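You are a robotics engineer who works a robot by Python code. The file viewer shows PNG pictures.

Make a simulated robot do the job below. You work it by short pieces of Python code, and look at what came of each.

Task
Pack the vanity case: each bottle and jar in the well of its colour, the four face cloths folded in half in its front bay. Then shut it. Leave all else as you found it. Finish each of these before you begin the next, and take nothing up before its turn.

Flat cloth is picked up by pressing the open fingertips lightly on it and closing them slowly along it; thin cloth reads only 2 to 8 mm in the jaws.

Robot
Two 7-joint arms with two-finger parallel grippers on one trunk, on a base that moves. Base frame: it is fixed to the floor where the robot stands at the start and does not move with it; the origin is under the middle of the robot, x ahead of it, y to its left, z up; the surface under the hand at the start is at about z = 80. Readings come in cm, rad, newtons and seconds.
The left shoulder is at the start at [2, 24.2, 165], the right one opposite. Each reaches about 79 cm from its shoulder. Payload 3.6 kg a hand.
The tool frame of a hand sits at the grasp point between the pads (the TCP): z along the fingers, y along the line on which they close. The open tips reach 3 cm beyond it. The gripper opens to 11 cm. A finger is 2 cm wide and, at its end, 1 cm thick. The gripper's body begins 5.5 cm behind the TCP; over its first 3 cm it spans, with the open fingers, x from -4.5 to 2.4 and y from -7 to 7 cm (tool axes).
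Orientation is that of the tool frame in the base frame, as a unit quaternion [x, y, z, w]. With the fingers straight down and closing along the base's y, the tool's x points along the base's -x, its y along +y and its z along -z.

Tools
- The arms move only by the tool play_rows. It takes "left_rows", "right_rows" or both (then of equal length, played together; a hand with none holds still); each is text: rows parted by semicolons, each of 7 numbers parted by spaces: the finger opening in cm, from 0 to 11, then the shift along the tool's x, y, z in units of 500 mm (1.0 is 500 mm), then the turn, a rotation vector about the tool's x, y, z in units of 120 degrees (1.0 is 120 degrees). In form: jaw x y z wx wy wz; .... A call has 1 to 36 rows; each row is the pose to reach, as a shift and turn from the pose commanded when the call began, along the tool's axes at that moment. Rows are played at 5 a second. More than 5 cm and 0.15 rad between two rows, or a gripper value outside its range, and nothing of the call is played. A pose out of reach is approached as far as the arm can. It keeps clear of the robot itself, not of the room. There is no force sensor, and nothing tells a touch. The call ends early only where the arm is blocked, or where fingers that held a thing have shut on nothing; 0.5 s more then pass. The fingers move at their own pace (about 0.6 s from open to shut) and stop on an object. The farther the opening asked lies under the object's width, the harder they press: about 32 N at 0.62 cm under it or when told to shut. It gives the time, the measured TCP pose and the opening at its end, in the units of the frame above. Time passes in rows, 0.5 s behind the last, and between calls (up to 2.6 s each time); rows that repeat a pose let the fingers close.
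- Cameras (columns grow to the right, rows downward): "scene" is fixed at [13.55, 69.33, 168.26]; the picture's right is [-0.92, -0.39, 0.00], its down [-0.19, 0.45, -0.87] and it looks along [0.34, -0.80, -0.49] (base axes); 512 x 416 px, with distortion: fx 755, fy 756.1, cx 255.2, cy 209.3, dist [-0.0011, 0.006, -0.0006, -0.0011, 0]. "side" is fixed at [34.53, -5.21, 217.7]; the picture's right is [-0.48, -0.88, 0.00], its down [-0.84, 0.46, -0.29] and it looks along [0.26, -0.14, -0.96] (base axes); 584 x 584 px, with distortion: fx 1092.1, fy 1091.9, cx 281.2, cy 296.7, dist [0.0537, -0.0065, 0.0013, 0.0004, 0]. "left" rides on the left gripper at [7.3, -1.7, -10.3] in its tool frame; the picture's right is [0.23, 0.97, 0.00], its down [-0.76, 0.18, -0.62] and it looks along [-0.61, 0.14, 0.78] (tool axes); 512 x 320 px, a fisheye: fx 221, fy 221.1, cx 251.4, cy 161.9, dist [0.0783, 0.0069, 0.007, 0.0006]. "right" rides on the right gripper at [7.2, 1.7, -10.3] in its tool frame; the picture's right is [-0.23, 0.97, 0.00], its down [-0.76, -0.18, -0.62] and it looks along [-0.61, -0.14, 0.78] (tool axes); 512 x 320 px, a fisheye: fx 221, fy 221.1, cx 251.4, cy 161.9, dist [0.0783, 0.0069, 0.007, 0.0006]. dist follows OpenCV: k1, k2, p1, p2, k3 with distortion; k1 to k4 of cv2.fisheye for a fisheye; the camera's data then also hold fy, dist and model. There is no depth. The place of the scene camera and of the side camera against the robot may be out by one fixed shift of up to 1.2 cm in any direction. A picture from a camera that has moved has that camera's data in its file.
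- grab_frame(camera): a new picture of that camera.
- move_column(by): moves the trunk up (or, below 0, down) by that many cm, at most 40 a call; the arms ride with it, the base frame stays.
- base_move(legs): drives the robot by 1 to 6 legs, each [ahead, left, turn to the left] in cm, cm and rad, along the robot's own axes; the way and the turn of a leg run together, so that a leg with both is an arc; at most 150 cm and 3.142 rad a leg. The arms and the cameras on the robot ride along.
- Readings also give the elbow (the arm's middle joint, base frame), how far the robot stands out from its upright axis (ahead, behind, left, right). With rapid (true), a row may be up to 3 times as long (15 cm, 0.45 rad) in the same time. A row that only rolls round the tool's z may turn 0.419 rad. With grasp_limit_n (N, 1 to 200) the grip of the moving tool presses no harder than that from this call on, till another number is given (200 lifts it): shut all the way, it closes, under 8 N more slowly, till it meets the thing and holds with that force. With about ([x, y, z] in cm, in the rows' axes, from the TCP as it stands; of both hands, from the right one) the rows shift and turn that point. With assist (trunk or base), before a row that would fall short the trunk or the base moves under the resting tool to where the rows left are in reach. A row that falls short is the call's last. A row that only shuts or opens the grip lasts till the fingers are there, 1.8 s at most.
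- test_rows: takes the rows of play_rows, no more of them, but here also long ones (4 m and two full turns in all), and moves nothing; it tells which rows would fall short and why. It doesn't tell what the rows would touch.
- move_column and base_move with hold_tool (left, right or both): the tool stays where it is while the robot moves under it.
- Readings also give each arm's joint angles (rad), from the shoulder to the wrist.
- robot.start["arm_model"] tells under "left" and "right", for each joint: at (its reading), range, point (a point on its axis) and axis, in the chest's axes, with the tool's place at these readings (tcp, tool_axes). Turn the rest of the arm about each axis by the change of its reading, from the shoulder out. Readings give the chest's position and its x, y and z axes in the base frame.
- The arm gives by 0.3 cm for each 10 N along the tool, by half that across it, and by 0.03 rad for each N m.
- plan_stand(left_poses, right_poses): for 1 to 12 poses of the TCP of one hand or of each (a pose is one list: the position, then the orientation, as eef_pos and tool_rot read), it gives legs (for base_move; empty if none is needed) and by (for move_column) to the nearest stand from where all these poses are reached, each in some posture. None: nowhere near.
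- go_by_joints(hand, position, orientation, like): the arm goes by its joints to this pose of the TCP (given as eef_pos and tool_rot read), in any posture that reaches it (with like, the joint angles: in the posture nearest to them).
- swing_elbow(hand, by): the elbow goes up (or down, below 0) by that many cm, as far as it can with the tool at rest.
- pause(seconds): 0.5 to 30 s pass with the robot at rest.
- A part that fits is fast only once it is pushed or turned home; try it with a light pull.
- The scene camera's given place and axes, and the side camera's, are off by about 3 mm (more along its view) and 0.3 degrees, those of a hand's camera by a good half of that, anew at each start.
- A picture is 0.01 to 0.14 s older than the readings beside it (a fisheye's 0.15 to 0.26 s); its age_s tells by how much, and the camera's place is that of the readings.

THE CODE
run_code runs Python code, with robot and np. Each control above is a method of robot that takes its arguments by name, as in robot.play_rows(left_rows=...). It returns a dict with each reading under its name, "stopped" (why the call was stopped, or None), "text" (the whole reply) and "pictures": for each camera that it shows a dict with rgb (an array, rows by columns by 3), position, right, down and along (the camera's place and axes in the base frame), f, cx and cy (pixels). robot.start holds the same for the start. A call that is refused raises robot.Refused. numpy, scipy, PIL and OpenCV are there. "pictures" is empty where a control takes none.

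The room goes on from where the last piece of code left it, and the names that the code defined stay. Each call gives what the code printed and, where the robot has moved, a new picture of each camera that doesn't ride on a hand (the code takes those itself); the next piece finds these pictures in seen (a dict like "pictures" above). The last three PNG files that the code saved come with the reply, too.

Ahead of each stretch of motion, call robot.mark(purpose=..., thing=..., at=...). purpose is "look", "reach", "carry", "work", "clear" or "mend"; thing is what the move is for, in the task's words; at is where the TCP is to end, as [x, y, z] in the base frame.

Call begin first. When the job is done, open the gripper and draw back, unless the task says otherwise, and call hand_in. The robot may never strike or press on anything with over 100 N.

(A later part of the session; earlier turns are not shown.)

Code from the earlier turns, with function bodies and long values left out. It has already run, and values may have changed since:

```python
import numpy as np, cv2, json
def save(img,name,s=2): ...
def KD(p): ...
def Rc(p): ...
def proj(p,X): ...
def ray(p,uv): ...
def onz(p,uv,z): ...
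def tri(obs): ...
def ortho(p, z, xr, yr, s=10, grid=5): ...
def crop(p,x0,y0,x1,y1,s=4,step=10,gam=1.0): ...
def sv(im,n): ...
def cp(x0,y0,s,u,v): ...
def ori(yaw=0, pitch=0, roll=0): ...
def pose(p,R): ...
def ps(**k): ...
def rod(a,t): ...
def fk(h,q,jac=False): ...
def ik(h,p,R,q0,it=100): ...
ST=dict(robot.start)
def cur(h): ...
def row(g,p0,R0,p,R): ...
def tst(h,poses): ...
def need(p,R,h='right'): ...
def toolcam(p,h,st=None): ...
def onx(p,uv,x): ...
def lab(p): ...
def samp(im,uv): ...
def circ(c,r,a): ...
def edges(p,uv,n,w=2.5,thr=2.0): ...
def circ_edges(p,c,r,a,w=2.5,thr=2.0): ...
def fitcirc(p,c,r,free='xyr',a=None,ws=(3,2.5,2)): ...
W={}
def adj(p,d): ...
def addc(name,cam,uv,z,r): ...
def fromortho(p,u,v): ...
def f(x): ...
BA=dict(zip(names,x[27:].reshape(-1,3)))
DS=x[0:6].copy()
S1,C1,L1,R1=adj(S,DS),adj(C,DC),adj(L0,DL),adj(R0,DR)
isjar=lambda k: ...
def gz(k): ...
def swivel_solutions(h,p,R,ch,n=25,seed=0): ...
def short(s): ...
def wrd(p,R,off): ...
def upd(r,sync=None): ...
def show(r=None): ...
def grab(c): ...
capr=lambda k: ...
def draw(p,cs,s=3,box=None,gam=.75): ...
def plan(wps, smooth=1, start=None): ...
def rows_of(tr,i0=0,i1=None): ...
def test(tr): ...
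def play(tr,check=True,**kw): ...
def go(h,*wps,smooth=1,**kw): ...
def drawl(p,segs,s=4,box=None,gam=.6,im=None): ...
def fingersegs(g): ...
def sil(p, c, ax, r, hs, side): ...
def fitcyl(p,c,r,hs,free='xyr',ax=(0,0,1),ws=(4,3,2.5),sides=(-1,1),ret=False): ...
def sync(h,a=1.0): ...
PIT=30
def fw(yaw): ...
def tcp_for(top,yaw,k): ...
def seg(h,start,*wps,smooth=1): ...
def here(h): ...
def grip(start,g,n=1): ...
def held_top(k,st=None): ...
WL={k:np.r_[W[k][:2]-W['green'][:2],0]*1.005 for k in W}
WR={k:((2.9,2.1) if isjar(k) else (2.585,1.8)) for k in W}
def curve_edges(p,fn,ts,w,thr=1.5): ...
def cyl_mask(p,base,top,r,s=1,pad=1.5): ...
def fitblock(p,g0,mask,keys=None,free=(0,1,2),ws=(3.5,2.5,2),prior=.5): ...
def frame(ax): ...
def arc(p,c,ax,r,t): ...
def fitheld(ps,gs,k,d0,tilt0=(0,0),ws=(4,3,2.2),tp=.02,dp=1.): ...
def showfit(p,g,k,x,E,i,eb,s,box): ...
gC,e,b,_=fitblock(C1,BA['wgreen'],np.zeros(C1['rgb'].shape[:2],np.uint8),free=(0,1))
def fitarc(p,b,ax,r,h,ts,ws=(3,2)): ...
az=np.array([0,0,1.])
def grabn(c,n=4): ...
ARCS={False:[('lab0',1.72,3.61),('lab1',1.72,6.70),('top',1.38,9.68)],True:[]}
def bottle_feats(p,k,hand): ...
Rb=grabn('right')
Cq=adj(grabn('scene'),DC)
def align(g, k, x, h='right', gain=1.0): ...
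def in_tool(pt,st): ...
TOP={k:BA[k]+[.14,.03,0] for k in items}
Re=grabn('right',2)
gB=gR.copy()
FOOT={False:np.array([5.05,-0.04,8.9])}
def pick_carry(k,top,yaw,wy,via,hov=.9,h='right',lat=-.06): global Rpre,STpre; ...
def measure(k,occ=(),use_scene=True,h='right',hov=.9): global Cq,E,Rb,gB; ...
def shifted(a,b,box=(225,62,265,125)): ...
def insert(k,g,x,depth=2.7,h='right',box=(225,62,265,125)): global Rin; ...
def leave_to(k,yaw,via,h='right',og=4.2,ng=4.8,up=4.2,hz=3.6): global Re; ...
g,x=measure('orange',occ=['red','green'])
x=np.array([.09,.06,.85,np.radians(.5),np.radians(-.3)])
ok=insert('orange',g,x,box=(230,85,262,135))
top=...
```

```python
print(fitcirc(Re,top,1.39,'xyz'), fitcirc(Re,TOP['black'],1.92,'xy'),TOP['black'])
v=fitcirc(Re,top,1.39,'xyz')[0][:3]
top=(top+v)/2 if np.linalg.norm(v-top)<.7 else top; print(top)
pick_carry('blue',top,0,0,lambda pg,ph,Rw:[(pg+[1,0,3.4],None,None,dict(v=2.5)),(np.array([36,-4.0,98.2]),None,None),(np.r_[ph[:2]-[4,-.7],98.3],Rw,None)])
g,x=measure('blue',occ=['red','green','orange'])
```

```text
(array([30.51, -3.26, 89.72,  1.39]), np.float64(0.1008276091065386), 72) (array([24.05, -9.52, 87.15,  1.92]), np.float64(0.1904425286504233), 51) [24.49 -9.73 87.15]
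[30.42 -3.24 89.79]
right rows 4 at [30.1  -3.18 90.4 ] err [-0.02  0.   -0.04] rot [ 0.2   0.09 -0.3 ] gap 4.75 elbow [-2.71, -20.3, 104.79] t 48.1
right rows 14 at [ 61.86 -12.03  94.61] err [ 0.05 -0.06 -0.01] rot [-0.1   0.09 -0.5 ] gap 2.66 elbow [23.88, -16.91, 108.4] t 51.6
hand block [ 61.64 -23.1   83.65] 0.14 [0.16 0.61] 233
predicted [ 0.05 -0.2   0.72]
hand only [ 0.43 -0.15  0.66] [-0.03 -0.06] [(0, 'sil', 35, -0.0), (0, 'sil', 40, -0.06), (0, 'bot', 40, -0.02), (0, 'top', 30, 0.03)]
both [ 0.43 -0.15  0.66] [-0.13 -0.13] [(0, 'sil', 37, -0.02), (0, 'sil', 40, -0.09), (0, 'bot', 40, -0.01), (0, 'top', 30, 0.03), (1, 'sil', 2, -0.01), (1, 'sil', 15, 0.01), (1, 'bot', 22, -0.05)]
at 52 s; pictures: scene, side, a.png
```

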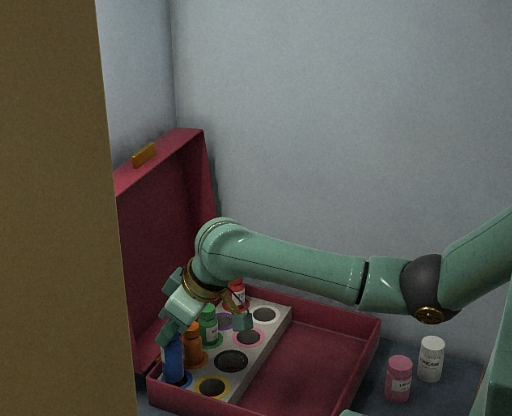

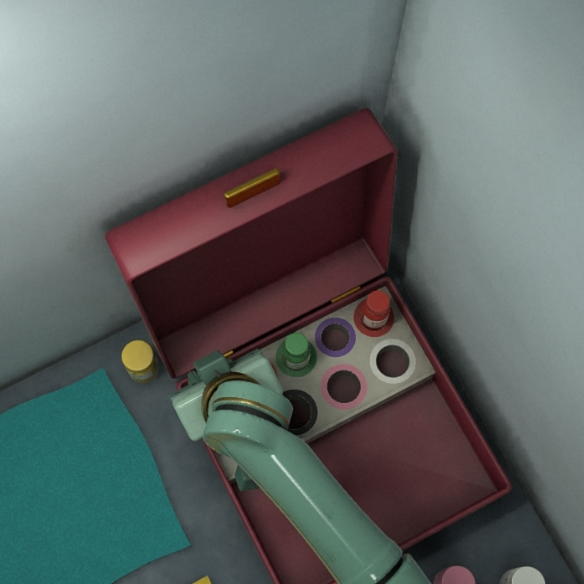

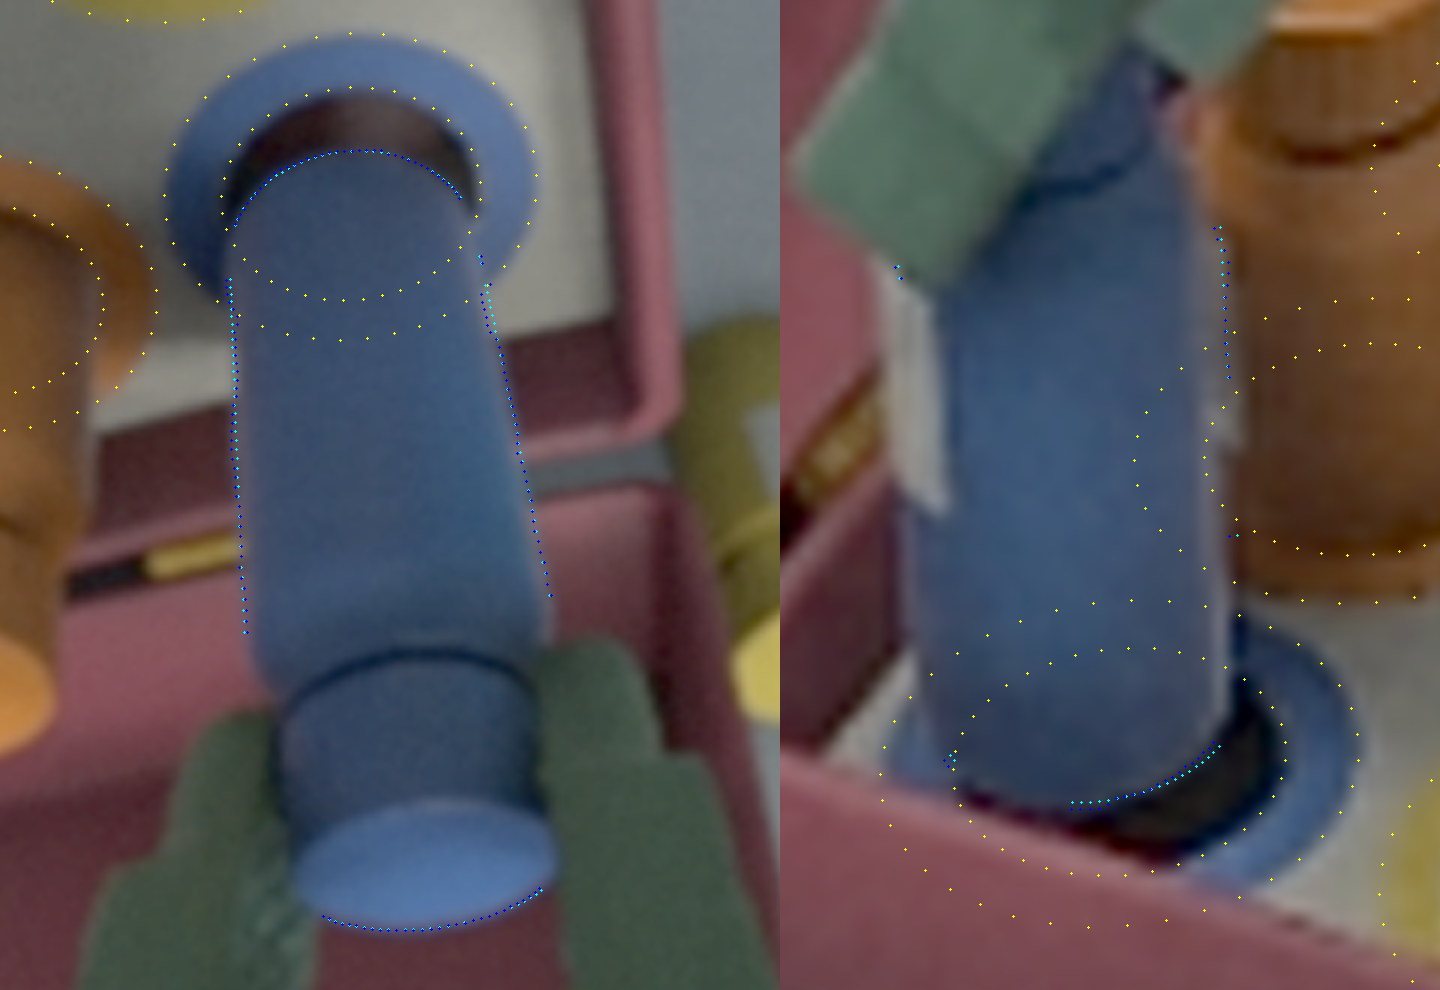

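```python
p,R=cur('right'); foot=p+R.apply(FOOT[False])
m=cyl_mask(Rb,foot+[.4,0,-.1],foot+[0.3,0,9.8],1.7,pad=1)
for o in ['orange']: m|=cyl_mask(Rb,gB+WL[o],gB+WL[o]+[0,0,7.1],1.75,pad=1)
for g0 in [np.array([61.66,-23.2,83.5]),np.array([61.55,-23.1,83.75])]:
    g,e,b,eb=fitblock(Rb,g0,m,keys=['blue','orange','yellow','black','green'],ws=(3.5,3,2.5)); print(g,e,b,len(eb))
x,rep,E=fitheld([Rb,Cq],[g,gC],'blue',(.62,-.1,.55),(0,0),tp=.01,ws=(4,4,3.5)); print(x[:3],np.degrees(x[3:]),rep)
print(fitcyl(Cq,gC+WL['blue']+[.6,-.1,0],1.7,np.linspace(1.5,3.8,20),'xy',ws=(2.5,2)), gC+WL['blue'])
u=proj(Cq,gC+WL['blue'])[0].astype(int)
a=showfit(Rb,g,'blue',x,E,0,eb,6,(150,0,310,165)); c=showfit(Cq,gC,'blue',x,E,1,None,15,(u[0]-22,u[1]-50,u[0]+22,u[1]+16))
sv(np.hstack([a,c]),'a.png')
```

```text
[ 61.64 -23.1   83.66] 0.19435958024561634 [0.12 0.34] 353
[ 61.65 -23.1   83.65] 0.19423582758912517 [0.12 0.35] 354
[ 0.5  -0.14  0.52] [ 2.09 -0.45] [(0, 'sil', 36, -0.32), (0, 'sil', 40, 0.6), (0, 'bot', 39, 0.12), (0, 'top', 30, 0.06), (1, 'sil', 39, -0.34), (1, 'sil', 31, -0.14), (1, 'bot', 26, -0.32)]
(array([ 61.21, -10.18,  83.48,   1.7 ]), np.float64(0.1399502709130127)) [ 61.65 -11.82  83.48]
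at 52 s; pictures: a.png
```

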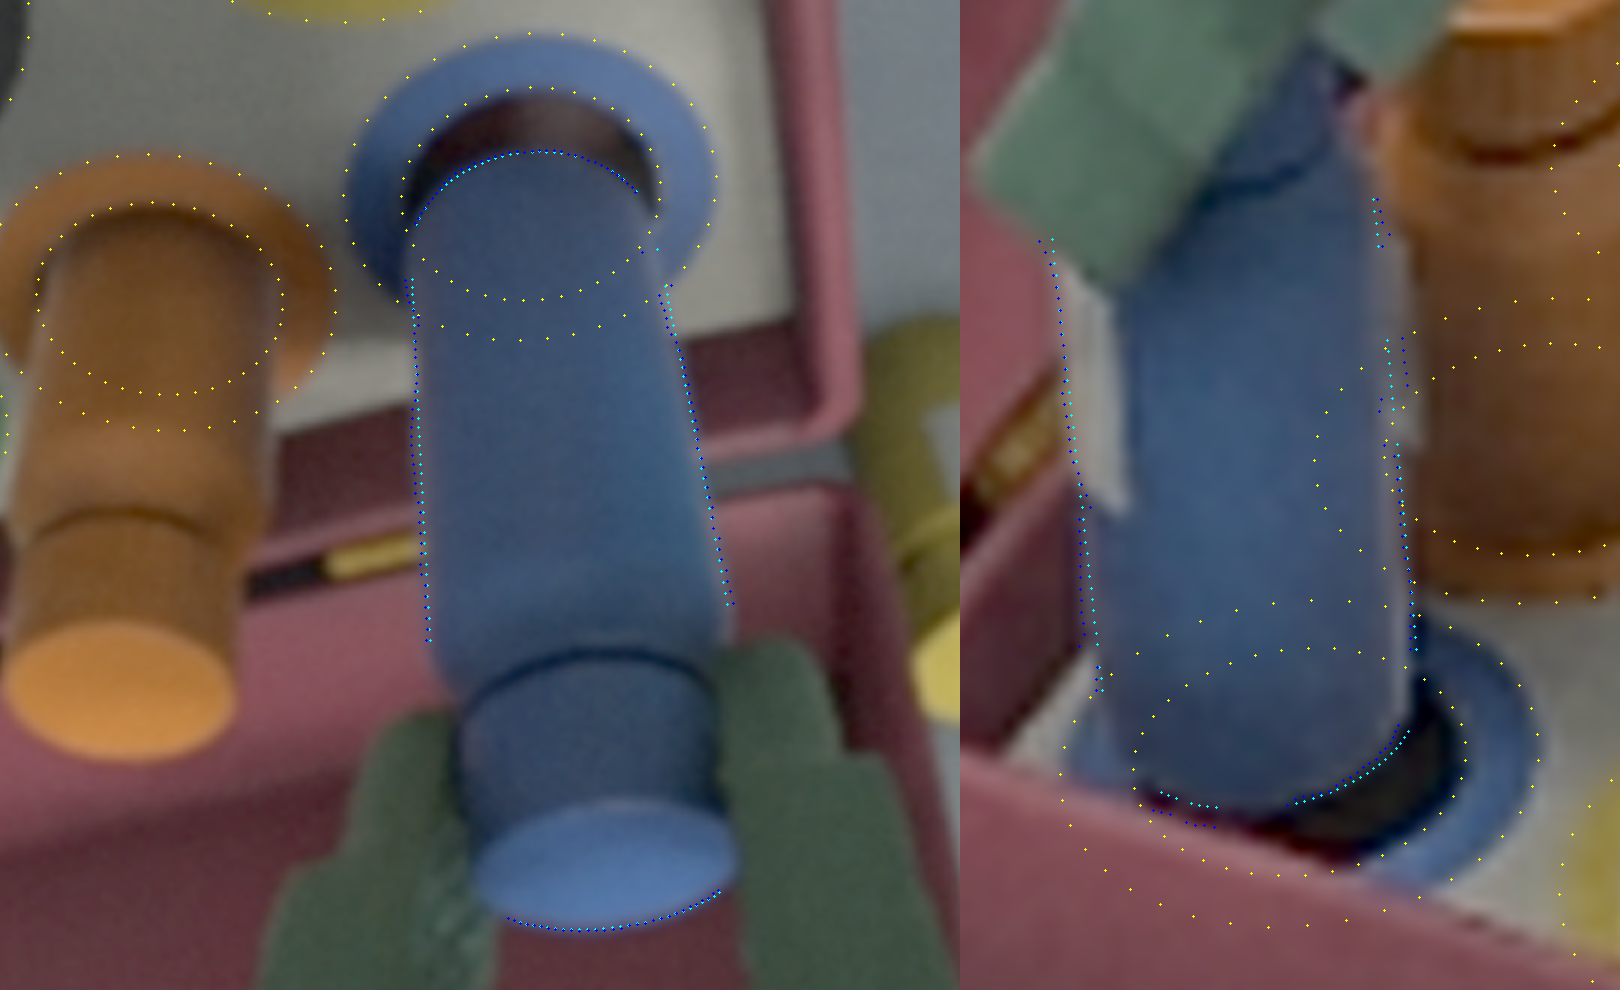

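```python
x=np.array([.52,-.13,.52,np.radians(.8),np.radians(-.3)]); gB=np.array([61.58,-23.1,83.65])
ok=insert('blue',g,x,depth=2.65,box=(230,85,262,135))
TOP['purple']=TOP['purple']+[-.25,.05,-.05]; TOP['black']=TOP['black']+[-.25,.1,0]
if ok: top=leave_to('purple',70,lambda pg:[(pg+[8,-3,5],ori(60,PIT),4.8)],hz=3.4)
```

```text
right rows 7 at [ 61.18 -11.87  91.34] err [ 0.01 -0.08 -0.1 ] rot [-0.23  0.04 -0.01] gap 2.66 elbow [23.0, -16.9, 107.7] t 53.3
shift in grip (0, 0, 0.96)
right rows 1 at [ 61.2  -11.9   91.35] err [ 0.03 -0.11 -0.09] rot [-0.23  0.04 -0.01] gap 4.14 elbow [23.0, -16.9, 107.7] t 53.9
right rows 14 at [23.34 -2.98 93.89] err [0.05 0.06 0.03] rot [-0.15  0.23 -0.27] gap 4.75 elbow [-2.1, -30.39, 111.2] t 57.1
purple [23.39 -2.76 89.81] (array([23.55, -2.94, 89.81,  1.38]), np.float64(0.3964288101510555), 65)
at 57 s; pictures: scene, side, b.png, a.png
```

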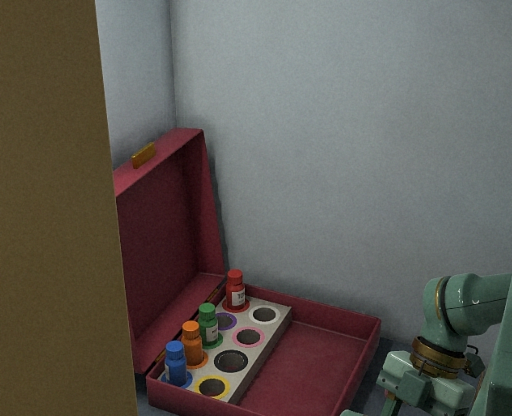

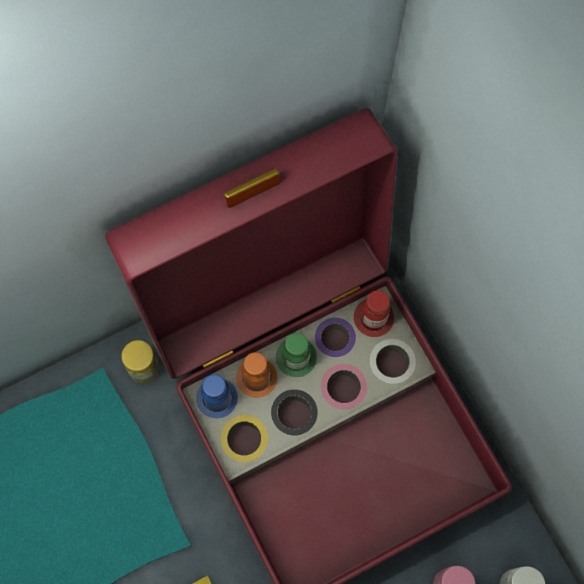

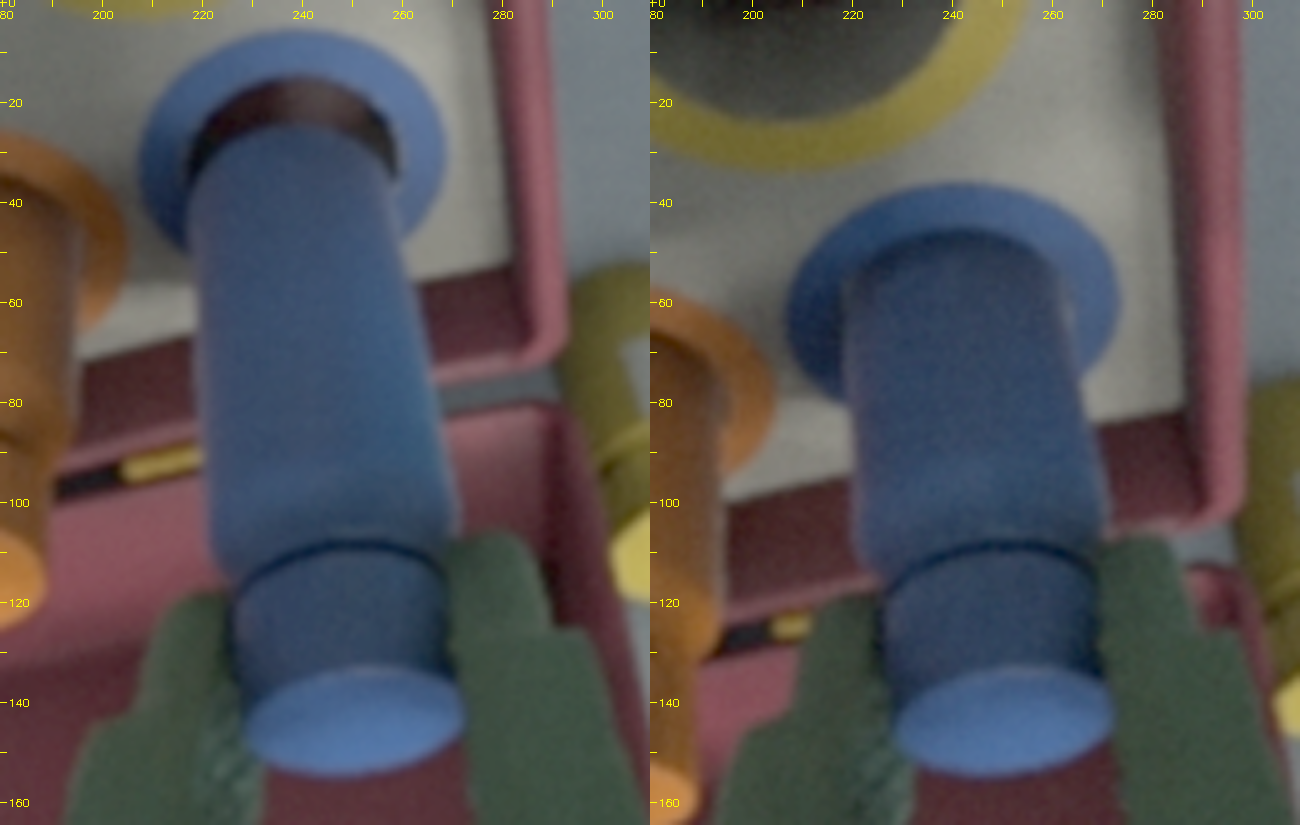

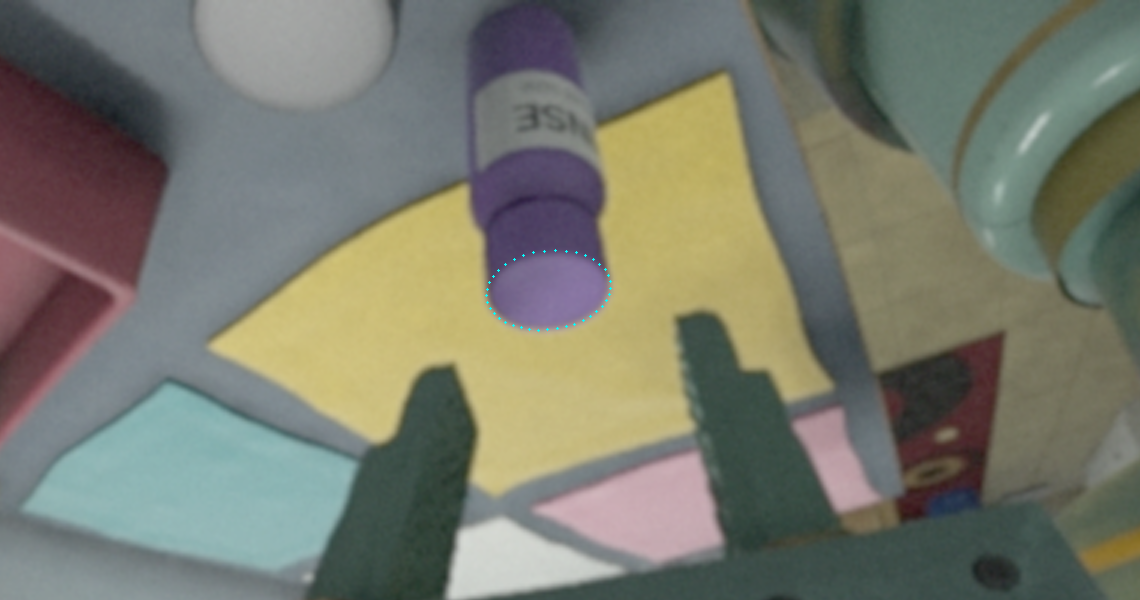

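```python
LABOK={'red','green','purple'}
top=np.array([23.55,-2.92,89.84])
pick_carry('purple',top,70,0,lambda pg,ph,Rw:[(pg+[1.5,-0.2,3.4],None,None,dict(v=2.5)),(np.array([31.2,-4.0,98.2]),ori(50,PIT),None),(np.r_[ph[:2]-[8,-1.5],98.4],Rw,None),(np.r_[ph[:2]-[3,0],98.0],Rw,None,dict(v=3))])
g,x=measure('purple',occ=['red','green','orange','blue'],use_scene=False)
```

```text
right rows 3 at [23.32 -3.18 90.44] err [-0.07  0.   -0.05] rot [ 0.06 -0.07 -0.26] gap 4.75 elbow [-2.7, -29.6, 110.59] t 58.1
right rows 19 at [ 61.41 -28.72  94.77] err [ 0.03 -0.05 -0.01] rot [-0.13 -0.13 -0.39] gap 2.66 elbow [23.21, -24.51, 111.7] t 62.5
hand block [ 61.83 -23.08  83.39] 0.11 [0.05 0.32] 225
predicted [-0.2  -0.09  1.14]
hand only [-0.19 -0.06  1.12] [ 0.83 -0.15] [(0, 'sil', 35, -0.35), (0, 'sil', 40, 0.29), (0, 'bot', 40, 0.03), (0, 'lab0', 19, -0.29), (0, 'lab1', 19, 0.08), (0, 'top', 30, 0.0)]
at 63 s; pictures: scene, side, a.png
```

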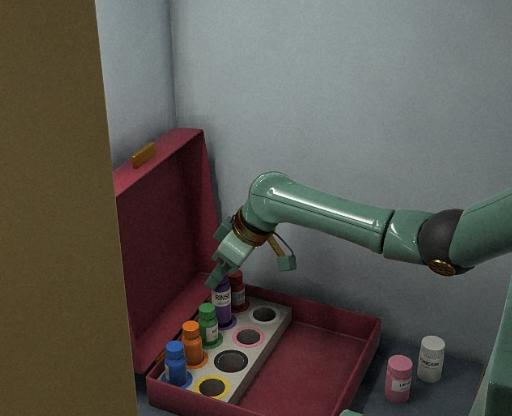

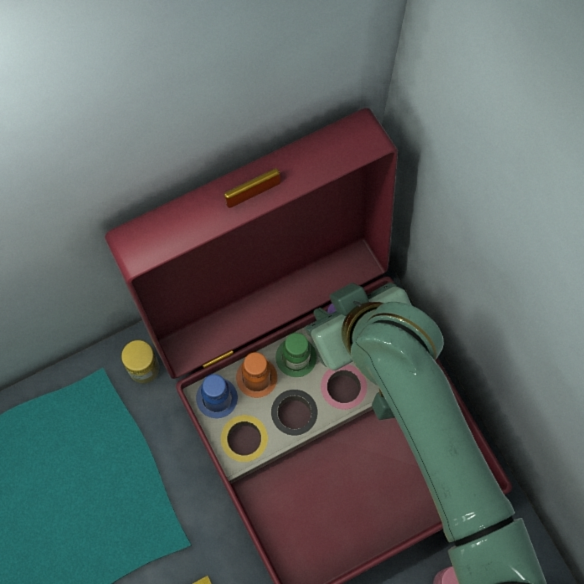

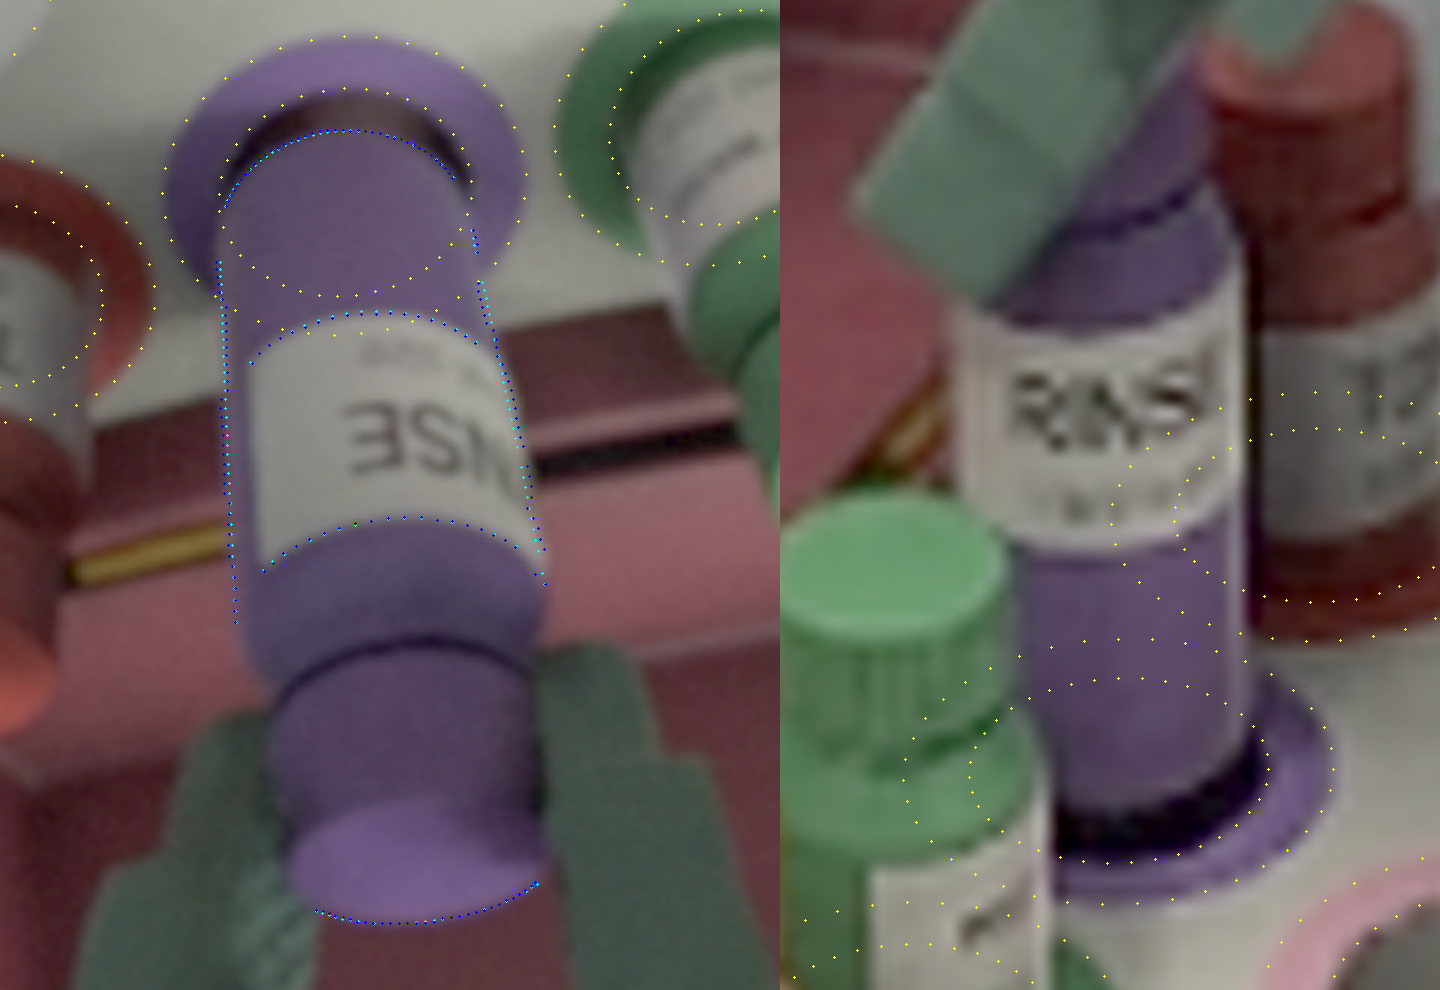

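```python
p,R=cur('right'); foot=p+R.apply(FOOT[False])
m=cyl_mask(Rb,foot,foot+[0,0,9.8],1.7,pad=1)
for o in ['red','green','orange']: m|=cyl_mask(Rb,g+WL[o],g+WL[o]+[0,0,7.1],1.72,pad=1)
for keys in (['red','purple','green','pink','white','black','orange'],['red','purple','green']):
    g2,e,b,eb=fitblock(Rb,np.array([61.6,-23.08,83.65]),m,keys=keys,ws=(3,2.5,2.5),prior=.1); print(g2,e,b,len(eb))
g3,e,b,eb=fitblock(Rb,np.array([61.6,-23.08,83.65]),m,keys=keys,free=(0,1),ws=(3,2.5,2.5)); print('z fixed',g3,e,b)
def scene_side(k,d,side,hs,r=1.7):
    c=gC+WL[k]+d; uv=proj(Cq,sil(Cq,c,np.array([0,0,1.]),r,hs,side)); n=np.tile([1.,0],(len(hs),1)); e,ok=edges(Cq,uv,n,2.5,1.2)
    return np.round((e-uv)[ok,0],2)
for s in (-1,1): print(s,scene_side('purple',np.array([0,-.06,.9]),s,np.linspace(.3,6,20)))
print('placed red right edge',scene_side('red',np.zeros(3),1,np.linspace(.3,3,8)),'green',scene_side('green',np.zeros(3),1,np.linspace(.3,3,8)))
Sq=adj(grabn('side'),DS)
sv(np.hstack([crop(Sq,300,280,400,380,8,gam=.6),crop(Cq,200,275,250,325,16,gam=.6)]),'a.png')
```

```text
[ 61.83 -23.08  83.4 ] 0.1151904432863034 [0.04 0.26] 270
[ 61.82 -23.08  83.43] 0.11463450366640912 [0.04 0.16] 211
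z fixed [ 61.69 -23.07  83.65] 0.2570021016385444 [0.17 0.15]
-1 [ 1.42  0.3  -0.68 -0.75 -0.83 -0.65 -0.72 -0.88 -0.82 -0.83 -1.11 -1.34]
1 [-1.02 -0.95 -0.95 -0.93 -0.89 -0.85 -0.83 -0.86 -0.98 -0.86 -0.79 -0.77 -0.74 -0.71 -0.69 -0.68 -0.69 -0.65 -0.58]
placed red right edge [-0.18 -0.03 -0.01 -0.02  0.03  0.03  0.    0.02] green [-0.03  0.08  0.11  0.17  0.3   0.29  0.3   0.4 ]
at 63 s; pictures: a.png
```

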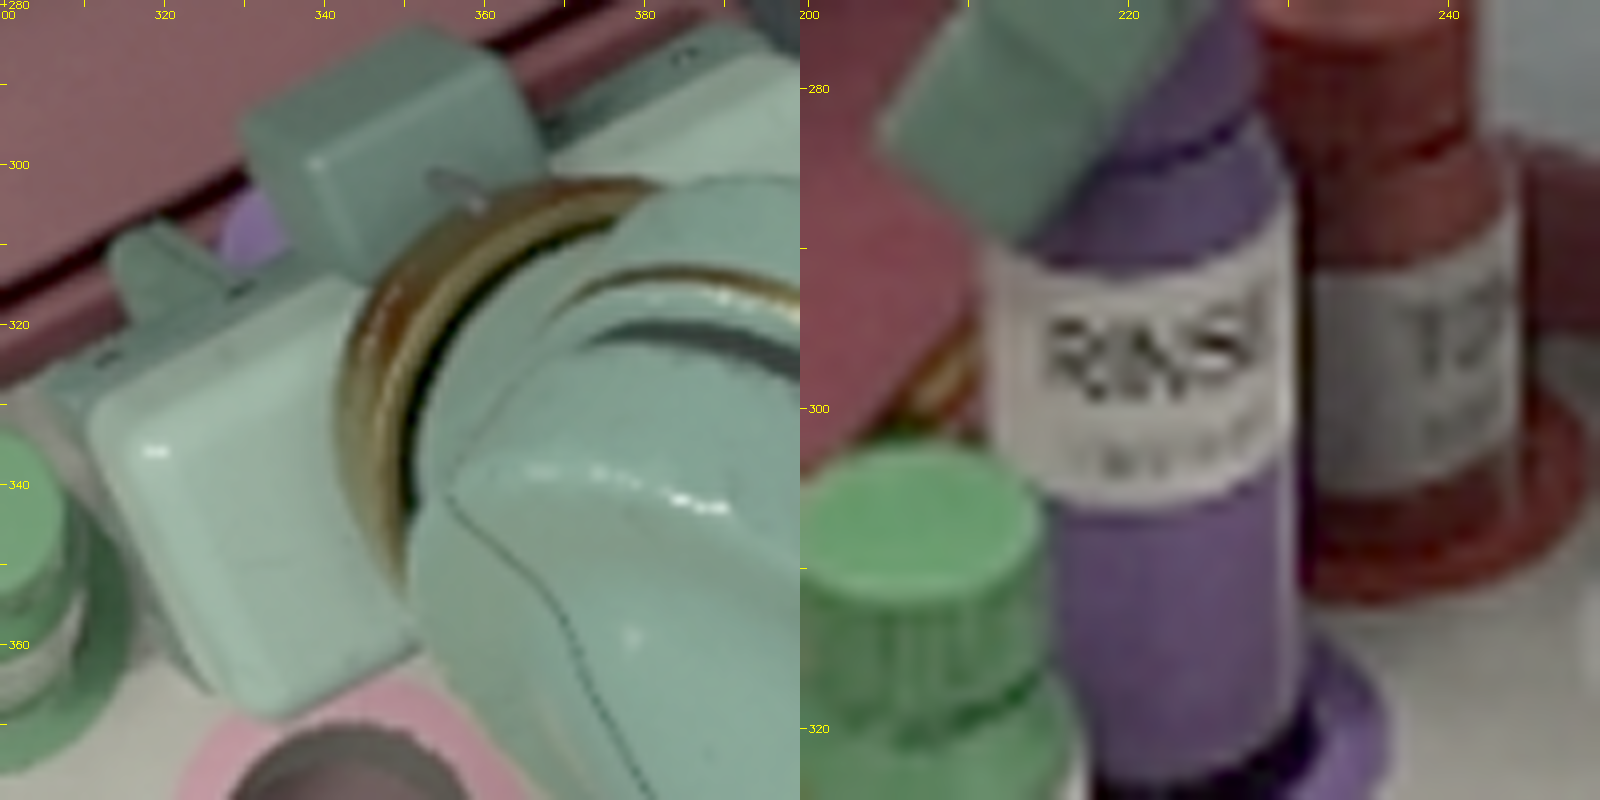

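```python
for k in ['yellow','black','pink']:
    r0=WR[k][1] if k!='black' else WR[k][0]
    a=np.linspace(0,2*np.pi,72,endpoint=False)
    print(k,'side',fitcirc(S1,BA['w'+k],r0,'xy')[0][:2],fitcirc(Sq,BA['w'+k],r0,'xy')[0][:2],'scene',fitcirc(C1,BA['w'+k],r0,'xy')[0][:2],fitcirc(Cq,BA['w'+k],r0,'xy')[0][:2],gC+WL[k])
for k in ['purple','green','orange','red','blue']:
    print(k,'scene0',fitcirc(C1,BA['w'+k],WR[k][0],'xyr')[0],fitcirc(C1,BA['w'+k],WR[k][1],'xyr')[0],(gC+WL[k])[:2])
im=draw(Rb,[(g2+WL[kk],WR[kk][j],(255,255,0)) for kk in W for j in(0,1)]+[(g3+WL[kk],WR[kk][j],(255,0,0)) for kk in W for j in(0,1)],6,(120,0,370,100),gam=.6)
sv(im,'a.png')
```

```text
yellow side [ 55.53 -12.42] [ 55.53 -12.42] scene [ 55.54 -12.43] [ 55.54 -12.43] [ 55.53 -12.4   83.48]
black side [ 55.39 -19.41] [ 55.39 -19.41] scene [ 55.4  -19.42] [ 55.4  -19.42] [ 55.38 -19.39  83.48]
pink side [ 55.24 -26.42] [ 55.24 -26.42] scene [ 55.25 -26.41] [ 55.25 -26.41] [ 55.24 -26.41  83.48]
purple scene0 [ 61.29 -28.61  83.48   2.59] [ 61.3  -28.61  83.48   1.75] [ 61.3  -28.64]
green scene0 [ 61.4  -23.02  83.48   2.6 ] [ 61.41 -23.01  83.48   1.76] [ 61.42 -23.03]
orange scene0 [ 61.53 -17.42  83.49   2.59] [ 61.52 -17.41  83.49   1.77] [ 61.54 -17.42]
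red scene0 [ 61.18 -34.21  83.48   2.59] [ 61.19 -34.24  83.48   1.74] [ 61.19 -34.25]
blue scene0 [ 61.64 -11.87  83.49   2.57] [ 61.64 -11.83  83.49   1.74] [ 61.65 -11.82]
at 63 s; pictures: a.png
```

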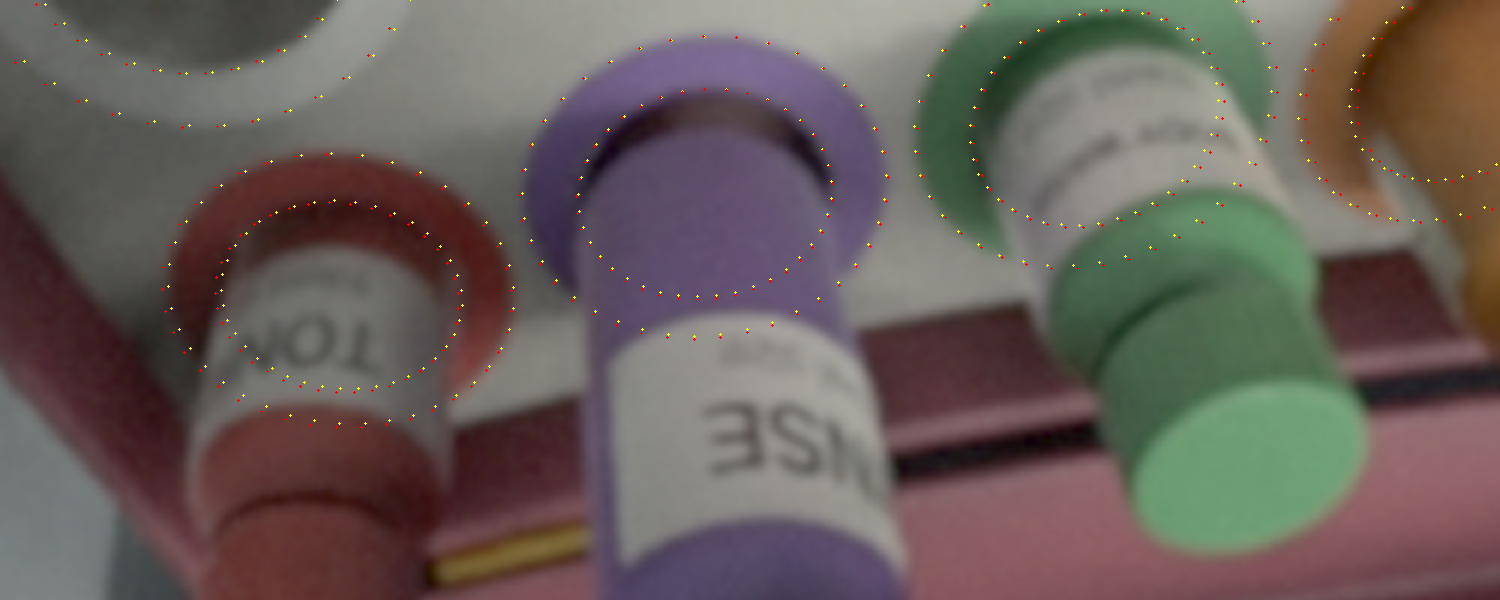

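```python
for i in range(4):
    q=grab('right'); g4,e,b,eb=fitblock(q,np.array([61.7,-23.08,83.55]),m,keys=['red','purple','green','pink','white','black','orange'],ws=(3,2.5,2.5),prior=.1)
    print(ST['time_s'],q['age_s'],q['position'],ST['right_eef_pos'],g4,round(e,2),b)
print(Rb['age_s'],Rb['position'])
```

```text
62.5 0.201 [ 50.02 -26.97 100.08] [61.41, -28.72, 94.77] [ 61.83 -23.08  83.39] 0.13 [0.02 0.26]
62.5 0.201 [ 50.02 -26.97 100.08] [61.41, -28.72, 94.77] [ 61.83 -23.08  83.4 ] 0.16 [0.02 0.26]
62.5 0.201 [ 50.02 -26.97 100.08] [61.41, -28.72, 94.77] [ 61.83 -23.08  83.39] 0.12 [0.06 0.3 ]
62.5 0.201 [ 50.02 -26.97 100.08] [61.41, -28.72, 94.77] [ 61.83 -23.08  83.39] 0.13 [0.03 0.25]
0.201 [ 50.02 -26.97 100.08]
at 63 s; pictures: none, as the robot has not moved
```

```python
g=np.array([61.48,-23.06,83.8]); x=np.array([.15,-.08,.72,np.radians(.6),np.radians(-.1)]); gB=g.copy()
ok=insert('purple',g,x,depth=2.8)
TOP['white']=np.array([24.69,-32.94,87.15]); TOP['pink']=np.array([28.6,-25.86,87.15])
def tcp_for(top,yaw,k):
    return np.array(top,float)-0.3*fw(yaw)+[0,0,0.65 if not isjar(k) else 0.4]
if ok: top=leave_to('white',-35,lambda pg:[(pg+[8,3,6],ori(-30,PIT),5.8)],og=3.9,ng=5.8)
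```

```text
right rows 7 at [ 61.13 -28.58  91.3 ] err [-0.02 -0.    0.04] rot [ 0.14 -0.01 -0.22] gap 2.66 elbow [23.1, -23.7, 111.09] t 64.2
shift in grip (0, 0, 0.95)
right rows 1 at [ 61.12 -28.59  91.21] err [-0.03 -0.01 -0.05] rot [ 0.11 -0.01 -0.11] gap 3.88 elbow [23.21, -23.69, 111.09] t 64.9
right rows 13 at [ 24.38 -32.85  91.08] err [-0.06 -0.08 -0.07] rot [ 0.14 -0.19  0.1 ] gap 5.85 elbow [-11.89, -23.79, 111.51] t 67.9
white [ 24.69 -32.94  87.15] (array([ 24.58, -32.9 ,  87.15,   1.92]), np.float64(0.19379857358206823), 60)
at 68 s; pictures: scene, side, b.png, a.png
```

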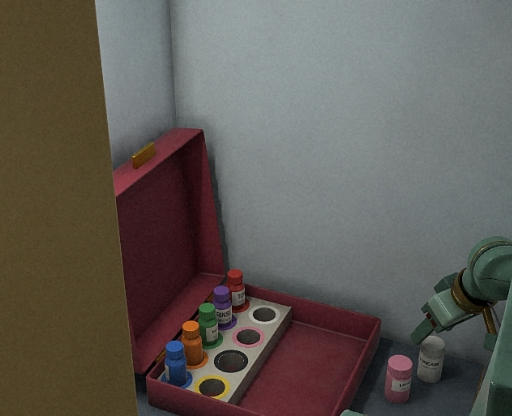

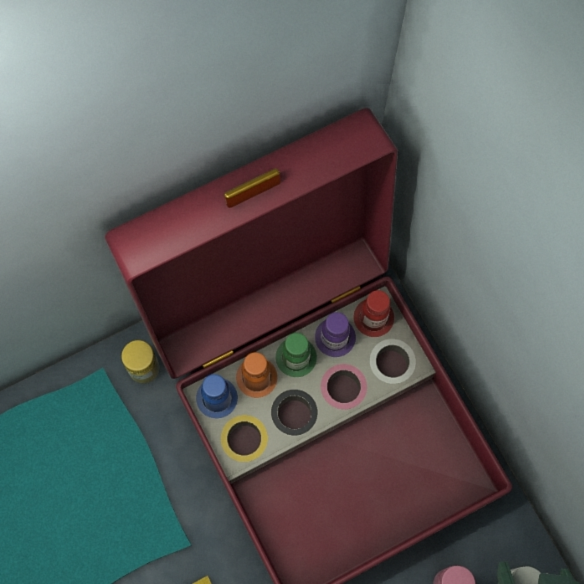

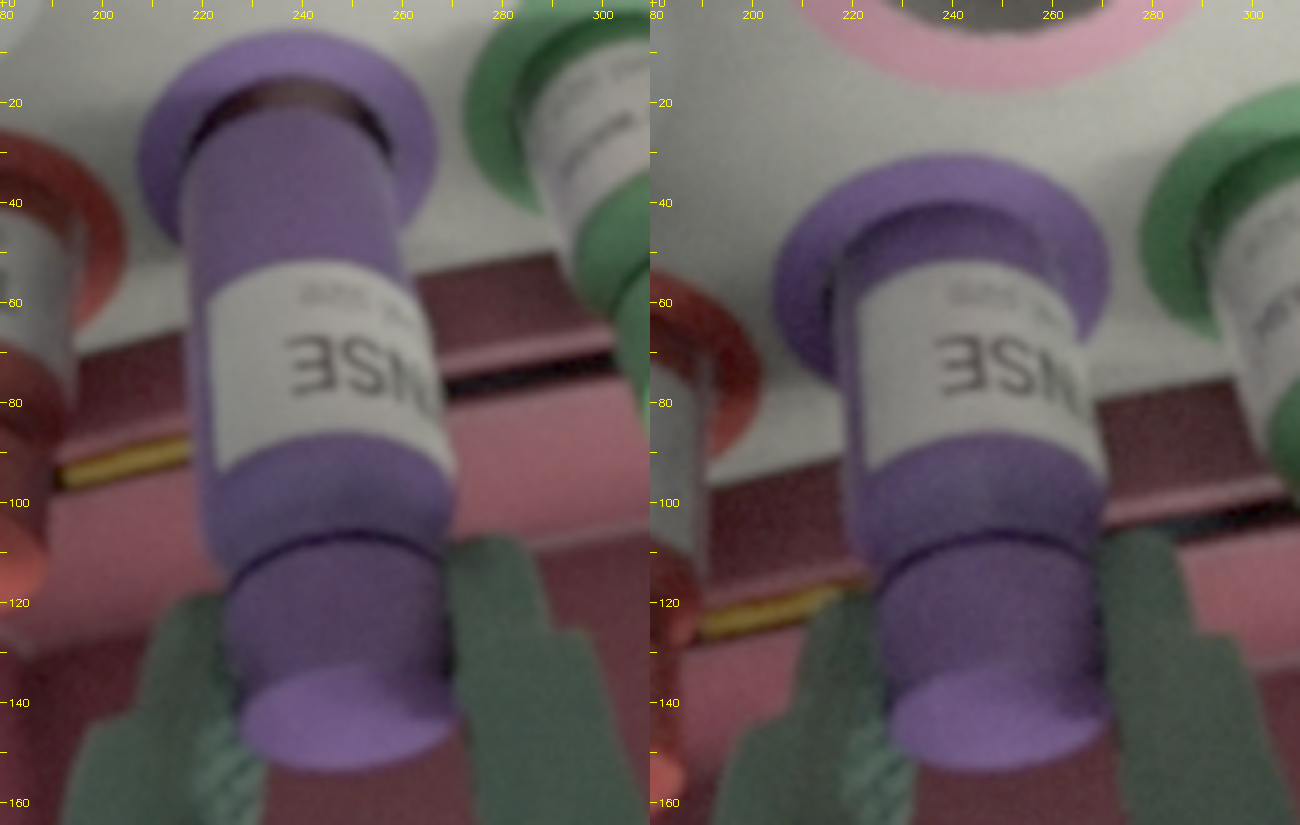

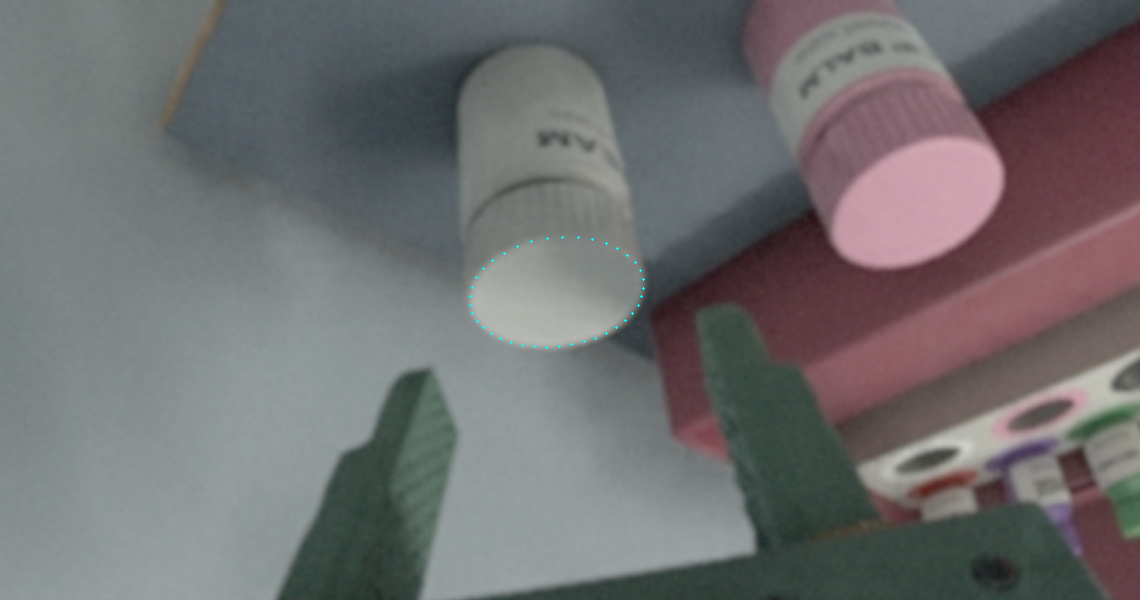

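```python
def tcp_for(top,yaw,k):
    return np.array(top,float)-0.3*fw(yaw)+[0,0,0.65 if not isjar(k) else 0.9]
FOOT[True]=np.array([3.75,-.04,6.95]); ARCS[True]=[('top',1.92,7.0)]
def pick_carry(k,top,yaw,wy,via,hov=.9,h='right',lat=-.06):
    sync(h,.5)
    pg=tcp_for(top,yaw,k)-lat*fw(yaw+90)
    Rw=ori(wy,PIT); ph=gB+WL[k]+[0,0,hov]-Rw.apply(FOOT[isjar(k)])
    t=seg(h,here(h),(pg,ori(yaw,PIT),None,dict(v=1.8)))
    robot.mark(purpose='reach',thing=k+(' jar' if isjar(k) else ' bottle'),at=pg.tolist())
    play({h:t})
    robot.mark(purpose='carry',thing=k+(' jar' if isjar(k) else ' bottle'),at=(ph-[0,0,hov+2.7]).tolist())
    t=grip(here(h),3.1 if isjar(k) else 2.0)
    t+=seg(h,t[-1],*via(pg,ph,Rw),(ph,Rw,None,dict(v=2)))
    t+=[t[-1]]
    play({h:t})
b0=np.array([24.58,-32.9,80.15]); print(fitarc(Re,b0,az,2.0,0,np.linspace(-1,1,40)),fitcyl(Re,b0,2.0,np.linspace(.5,4.8,30)))
gB=np.array([61.52,-23.08,83.75])
pick_carry('white',np.array([24.64,-32.92,87.15]),-35,-6,lambda pg,ph,Rw:[(pg+[1,0.2,3.6],None,None,dict(v=2.5)),(np.array([30.5,-31.6,96.0]),ori(-28,PIT),None),(np.r_[ph[:2]-[4,-.6],95.8],Rw,None)])
g,x=measure('white',occ=['red','green','orange','blue','purple'])
```

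```text
(np.float64(0.093), np.int64(40), array([-0.1, -0.3, -0.2, -0. ,  0.1, -0. ,  0.2,  0.2])) (array([ 24.57, -32.91,  80.15,   2.04]), np.float64(0.10478542704459308))
right rows 3 at [ 24.42 -32.64  87.98] err [-0.01  0.06 -0.07] rot [ 0.08 -0.02  0.1 ] gap 5.85 elbow [-11.31, -22.92, 110.51] t 69.0
right rows 14 at [ 54.98 -33.44  92.48] err [ 0.01 -0.02 -0.06] rot [ 0.1  -0.08 -0.15] gap 3.84 elbow [16.9, -28.32, 110.6] t 72.3
hand block [ 61.57 -23.09  83.67] 0.11 [0.04 0.27] 245
predicted [-0.04  0.    0.91]
hand only [-0.02  0.05  1.16] [-3.27  0.34] [(0, 'sil', 35, -0.13), (0, 'sil', 36, 0.1), (0, 'bot', 40, -0.01), (0, 'top', 30, -0.04)]
both [-0.    0.06  1.07] [-0.32 -0.61] [(0, 'sil', 36, -0.29), (0, 'sil', 36, 0.74), (0, 'bot', 39, 0.02), (0, 'top', 30, 0.02), (1, 'sil', 19, -0.51), (1, 'sil', 35, -0.06), (1, 'bot', 40, -0.04)]
at 72 s; pictures: scene, side, a.png
```

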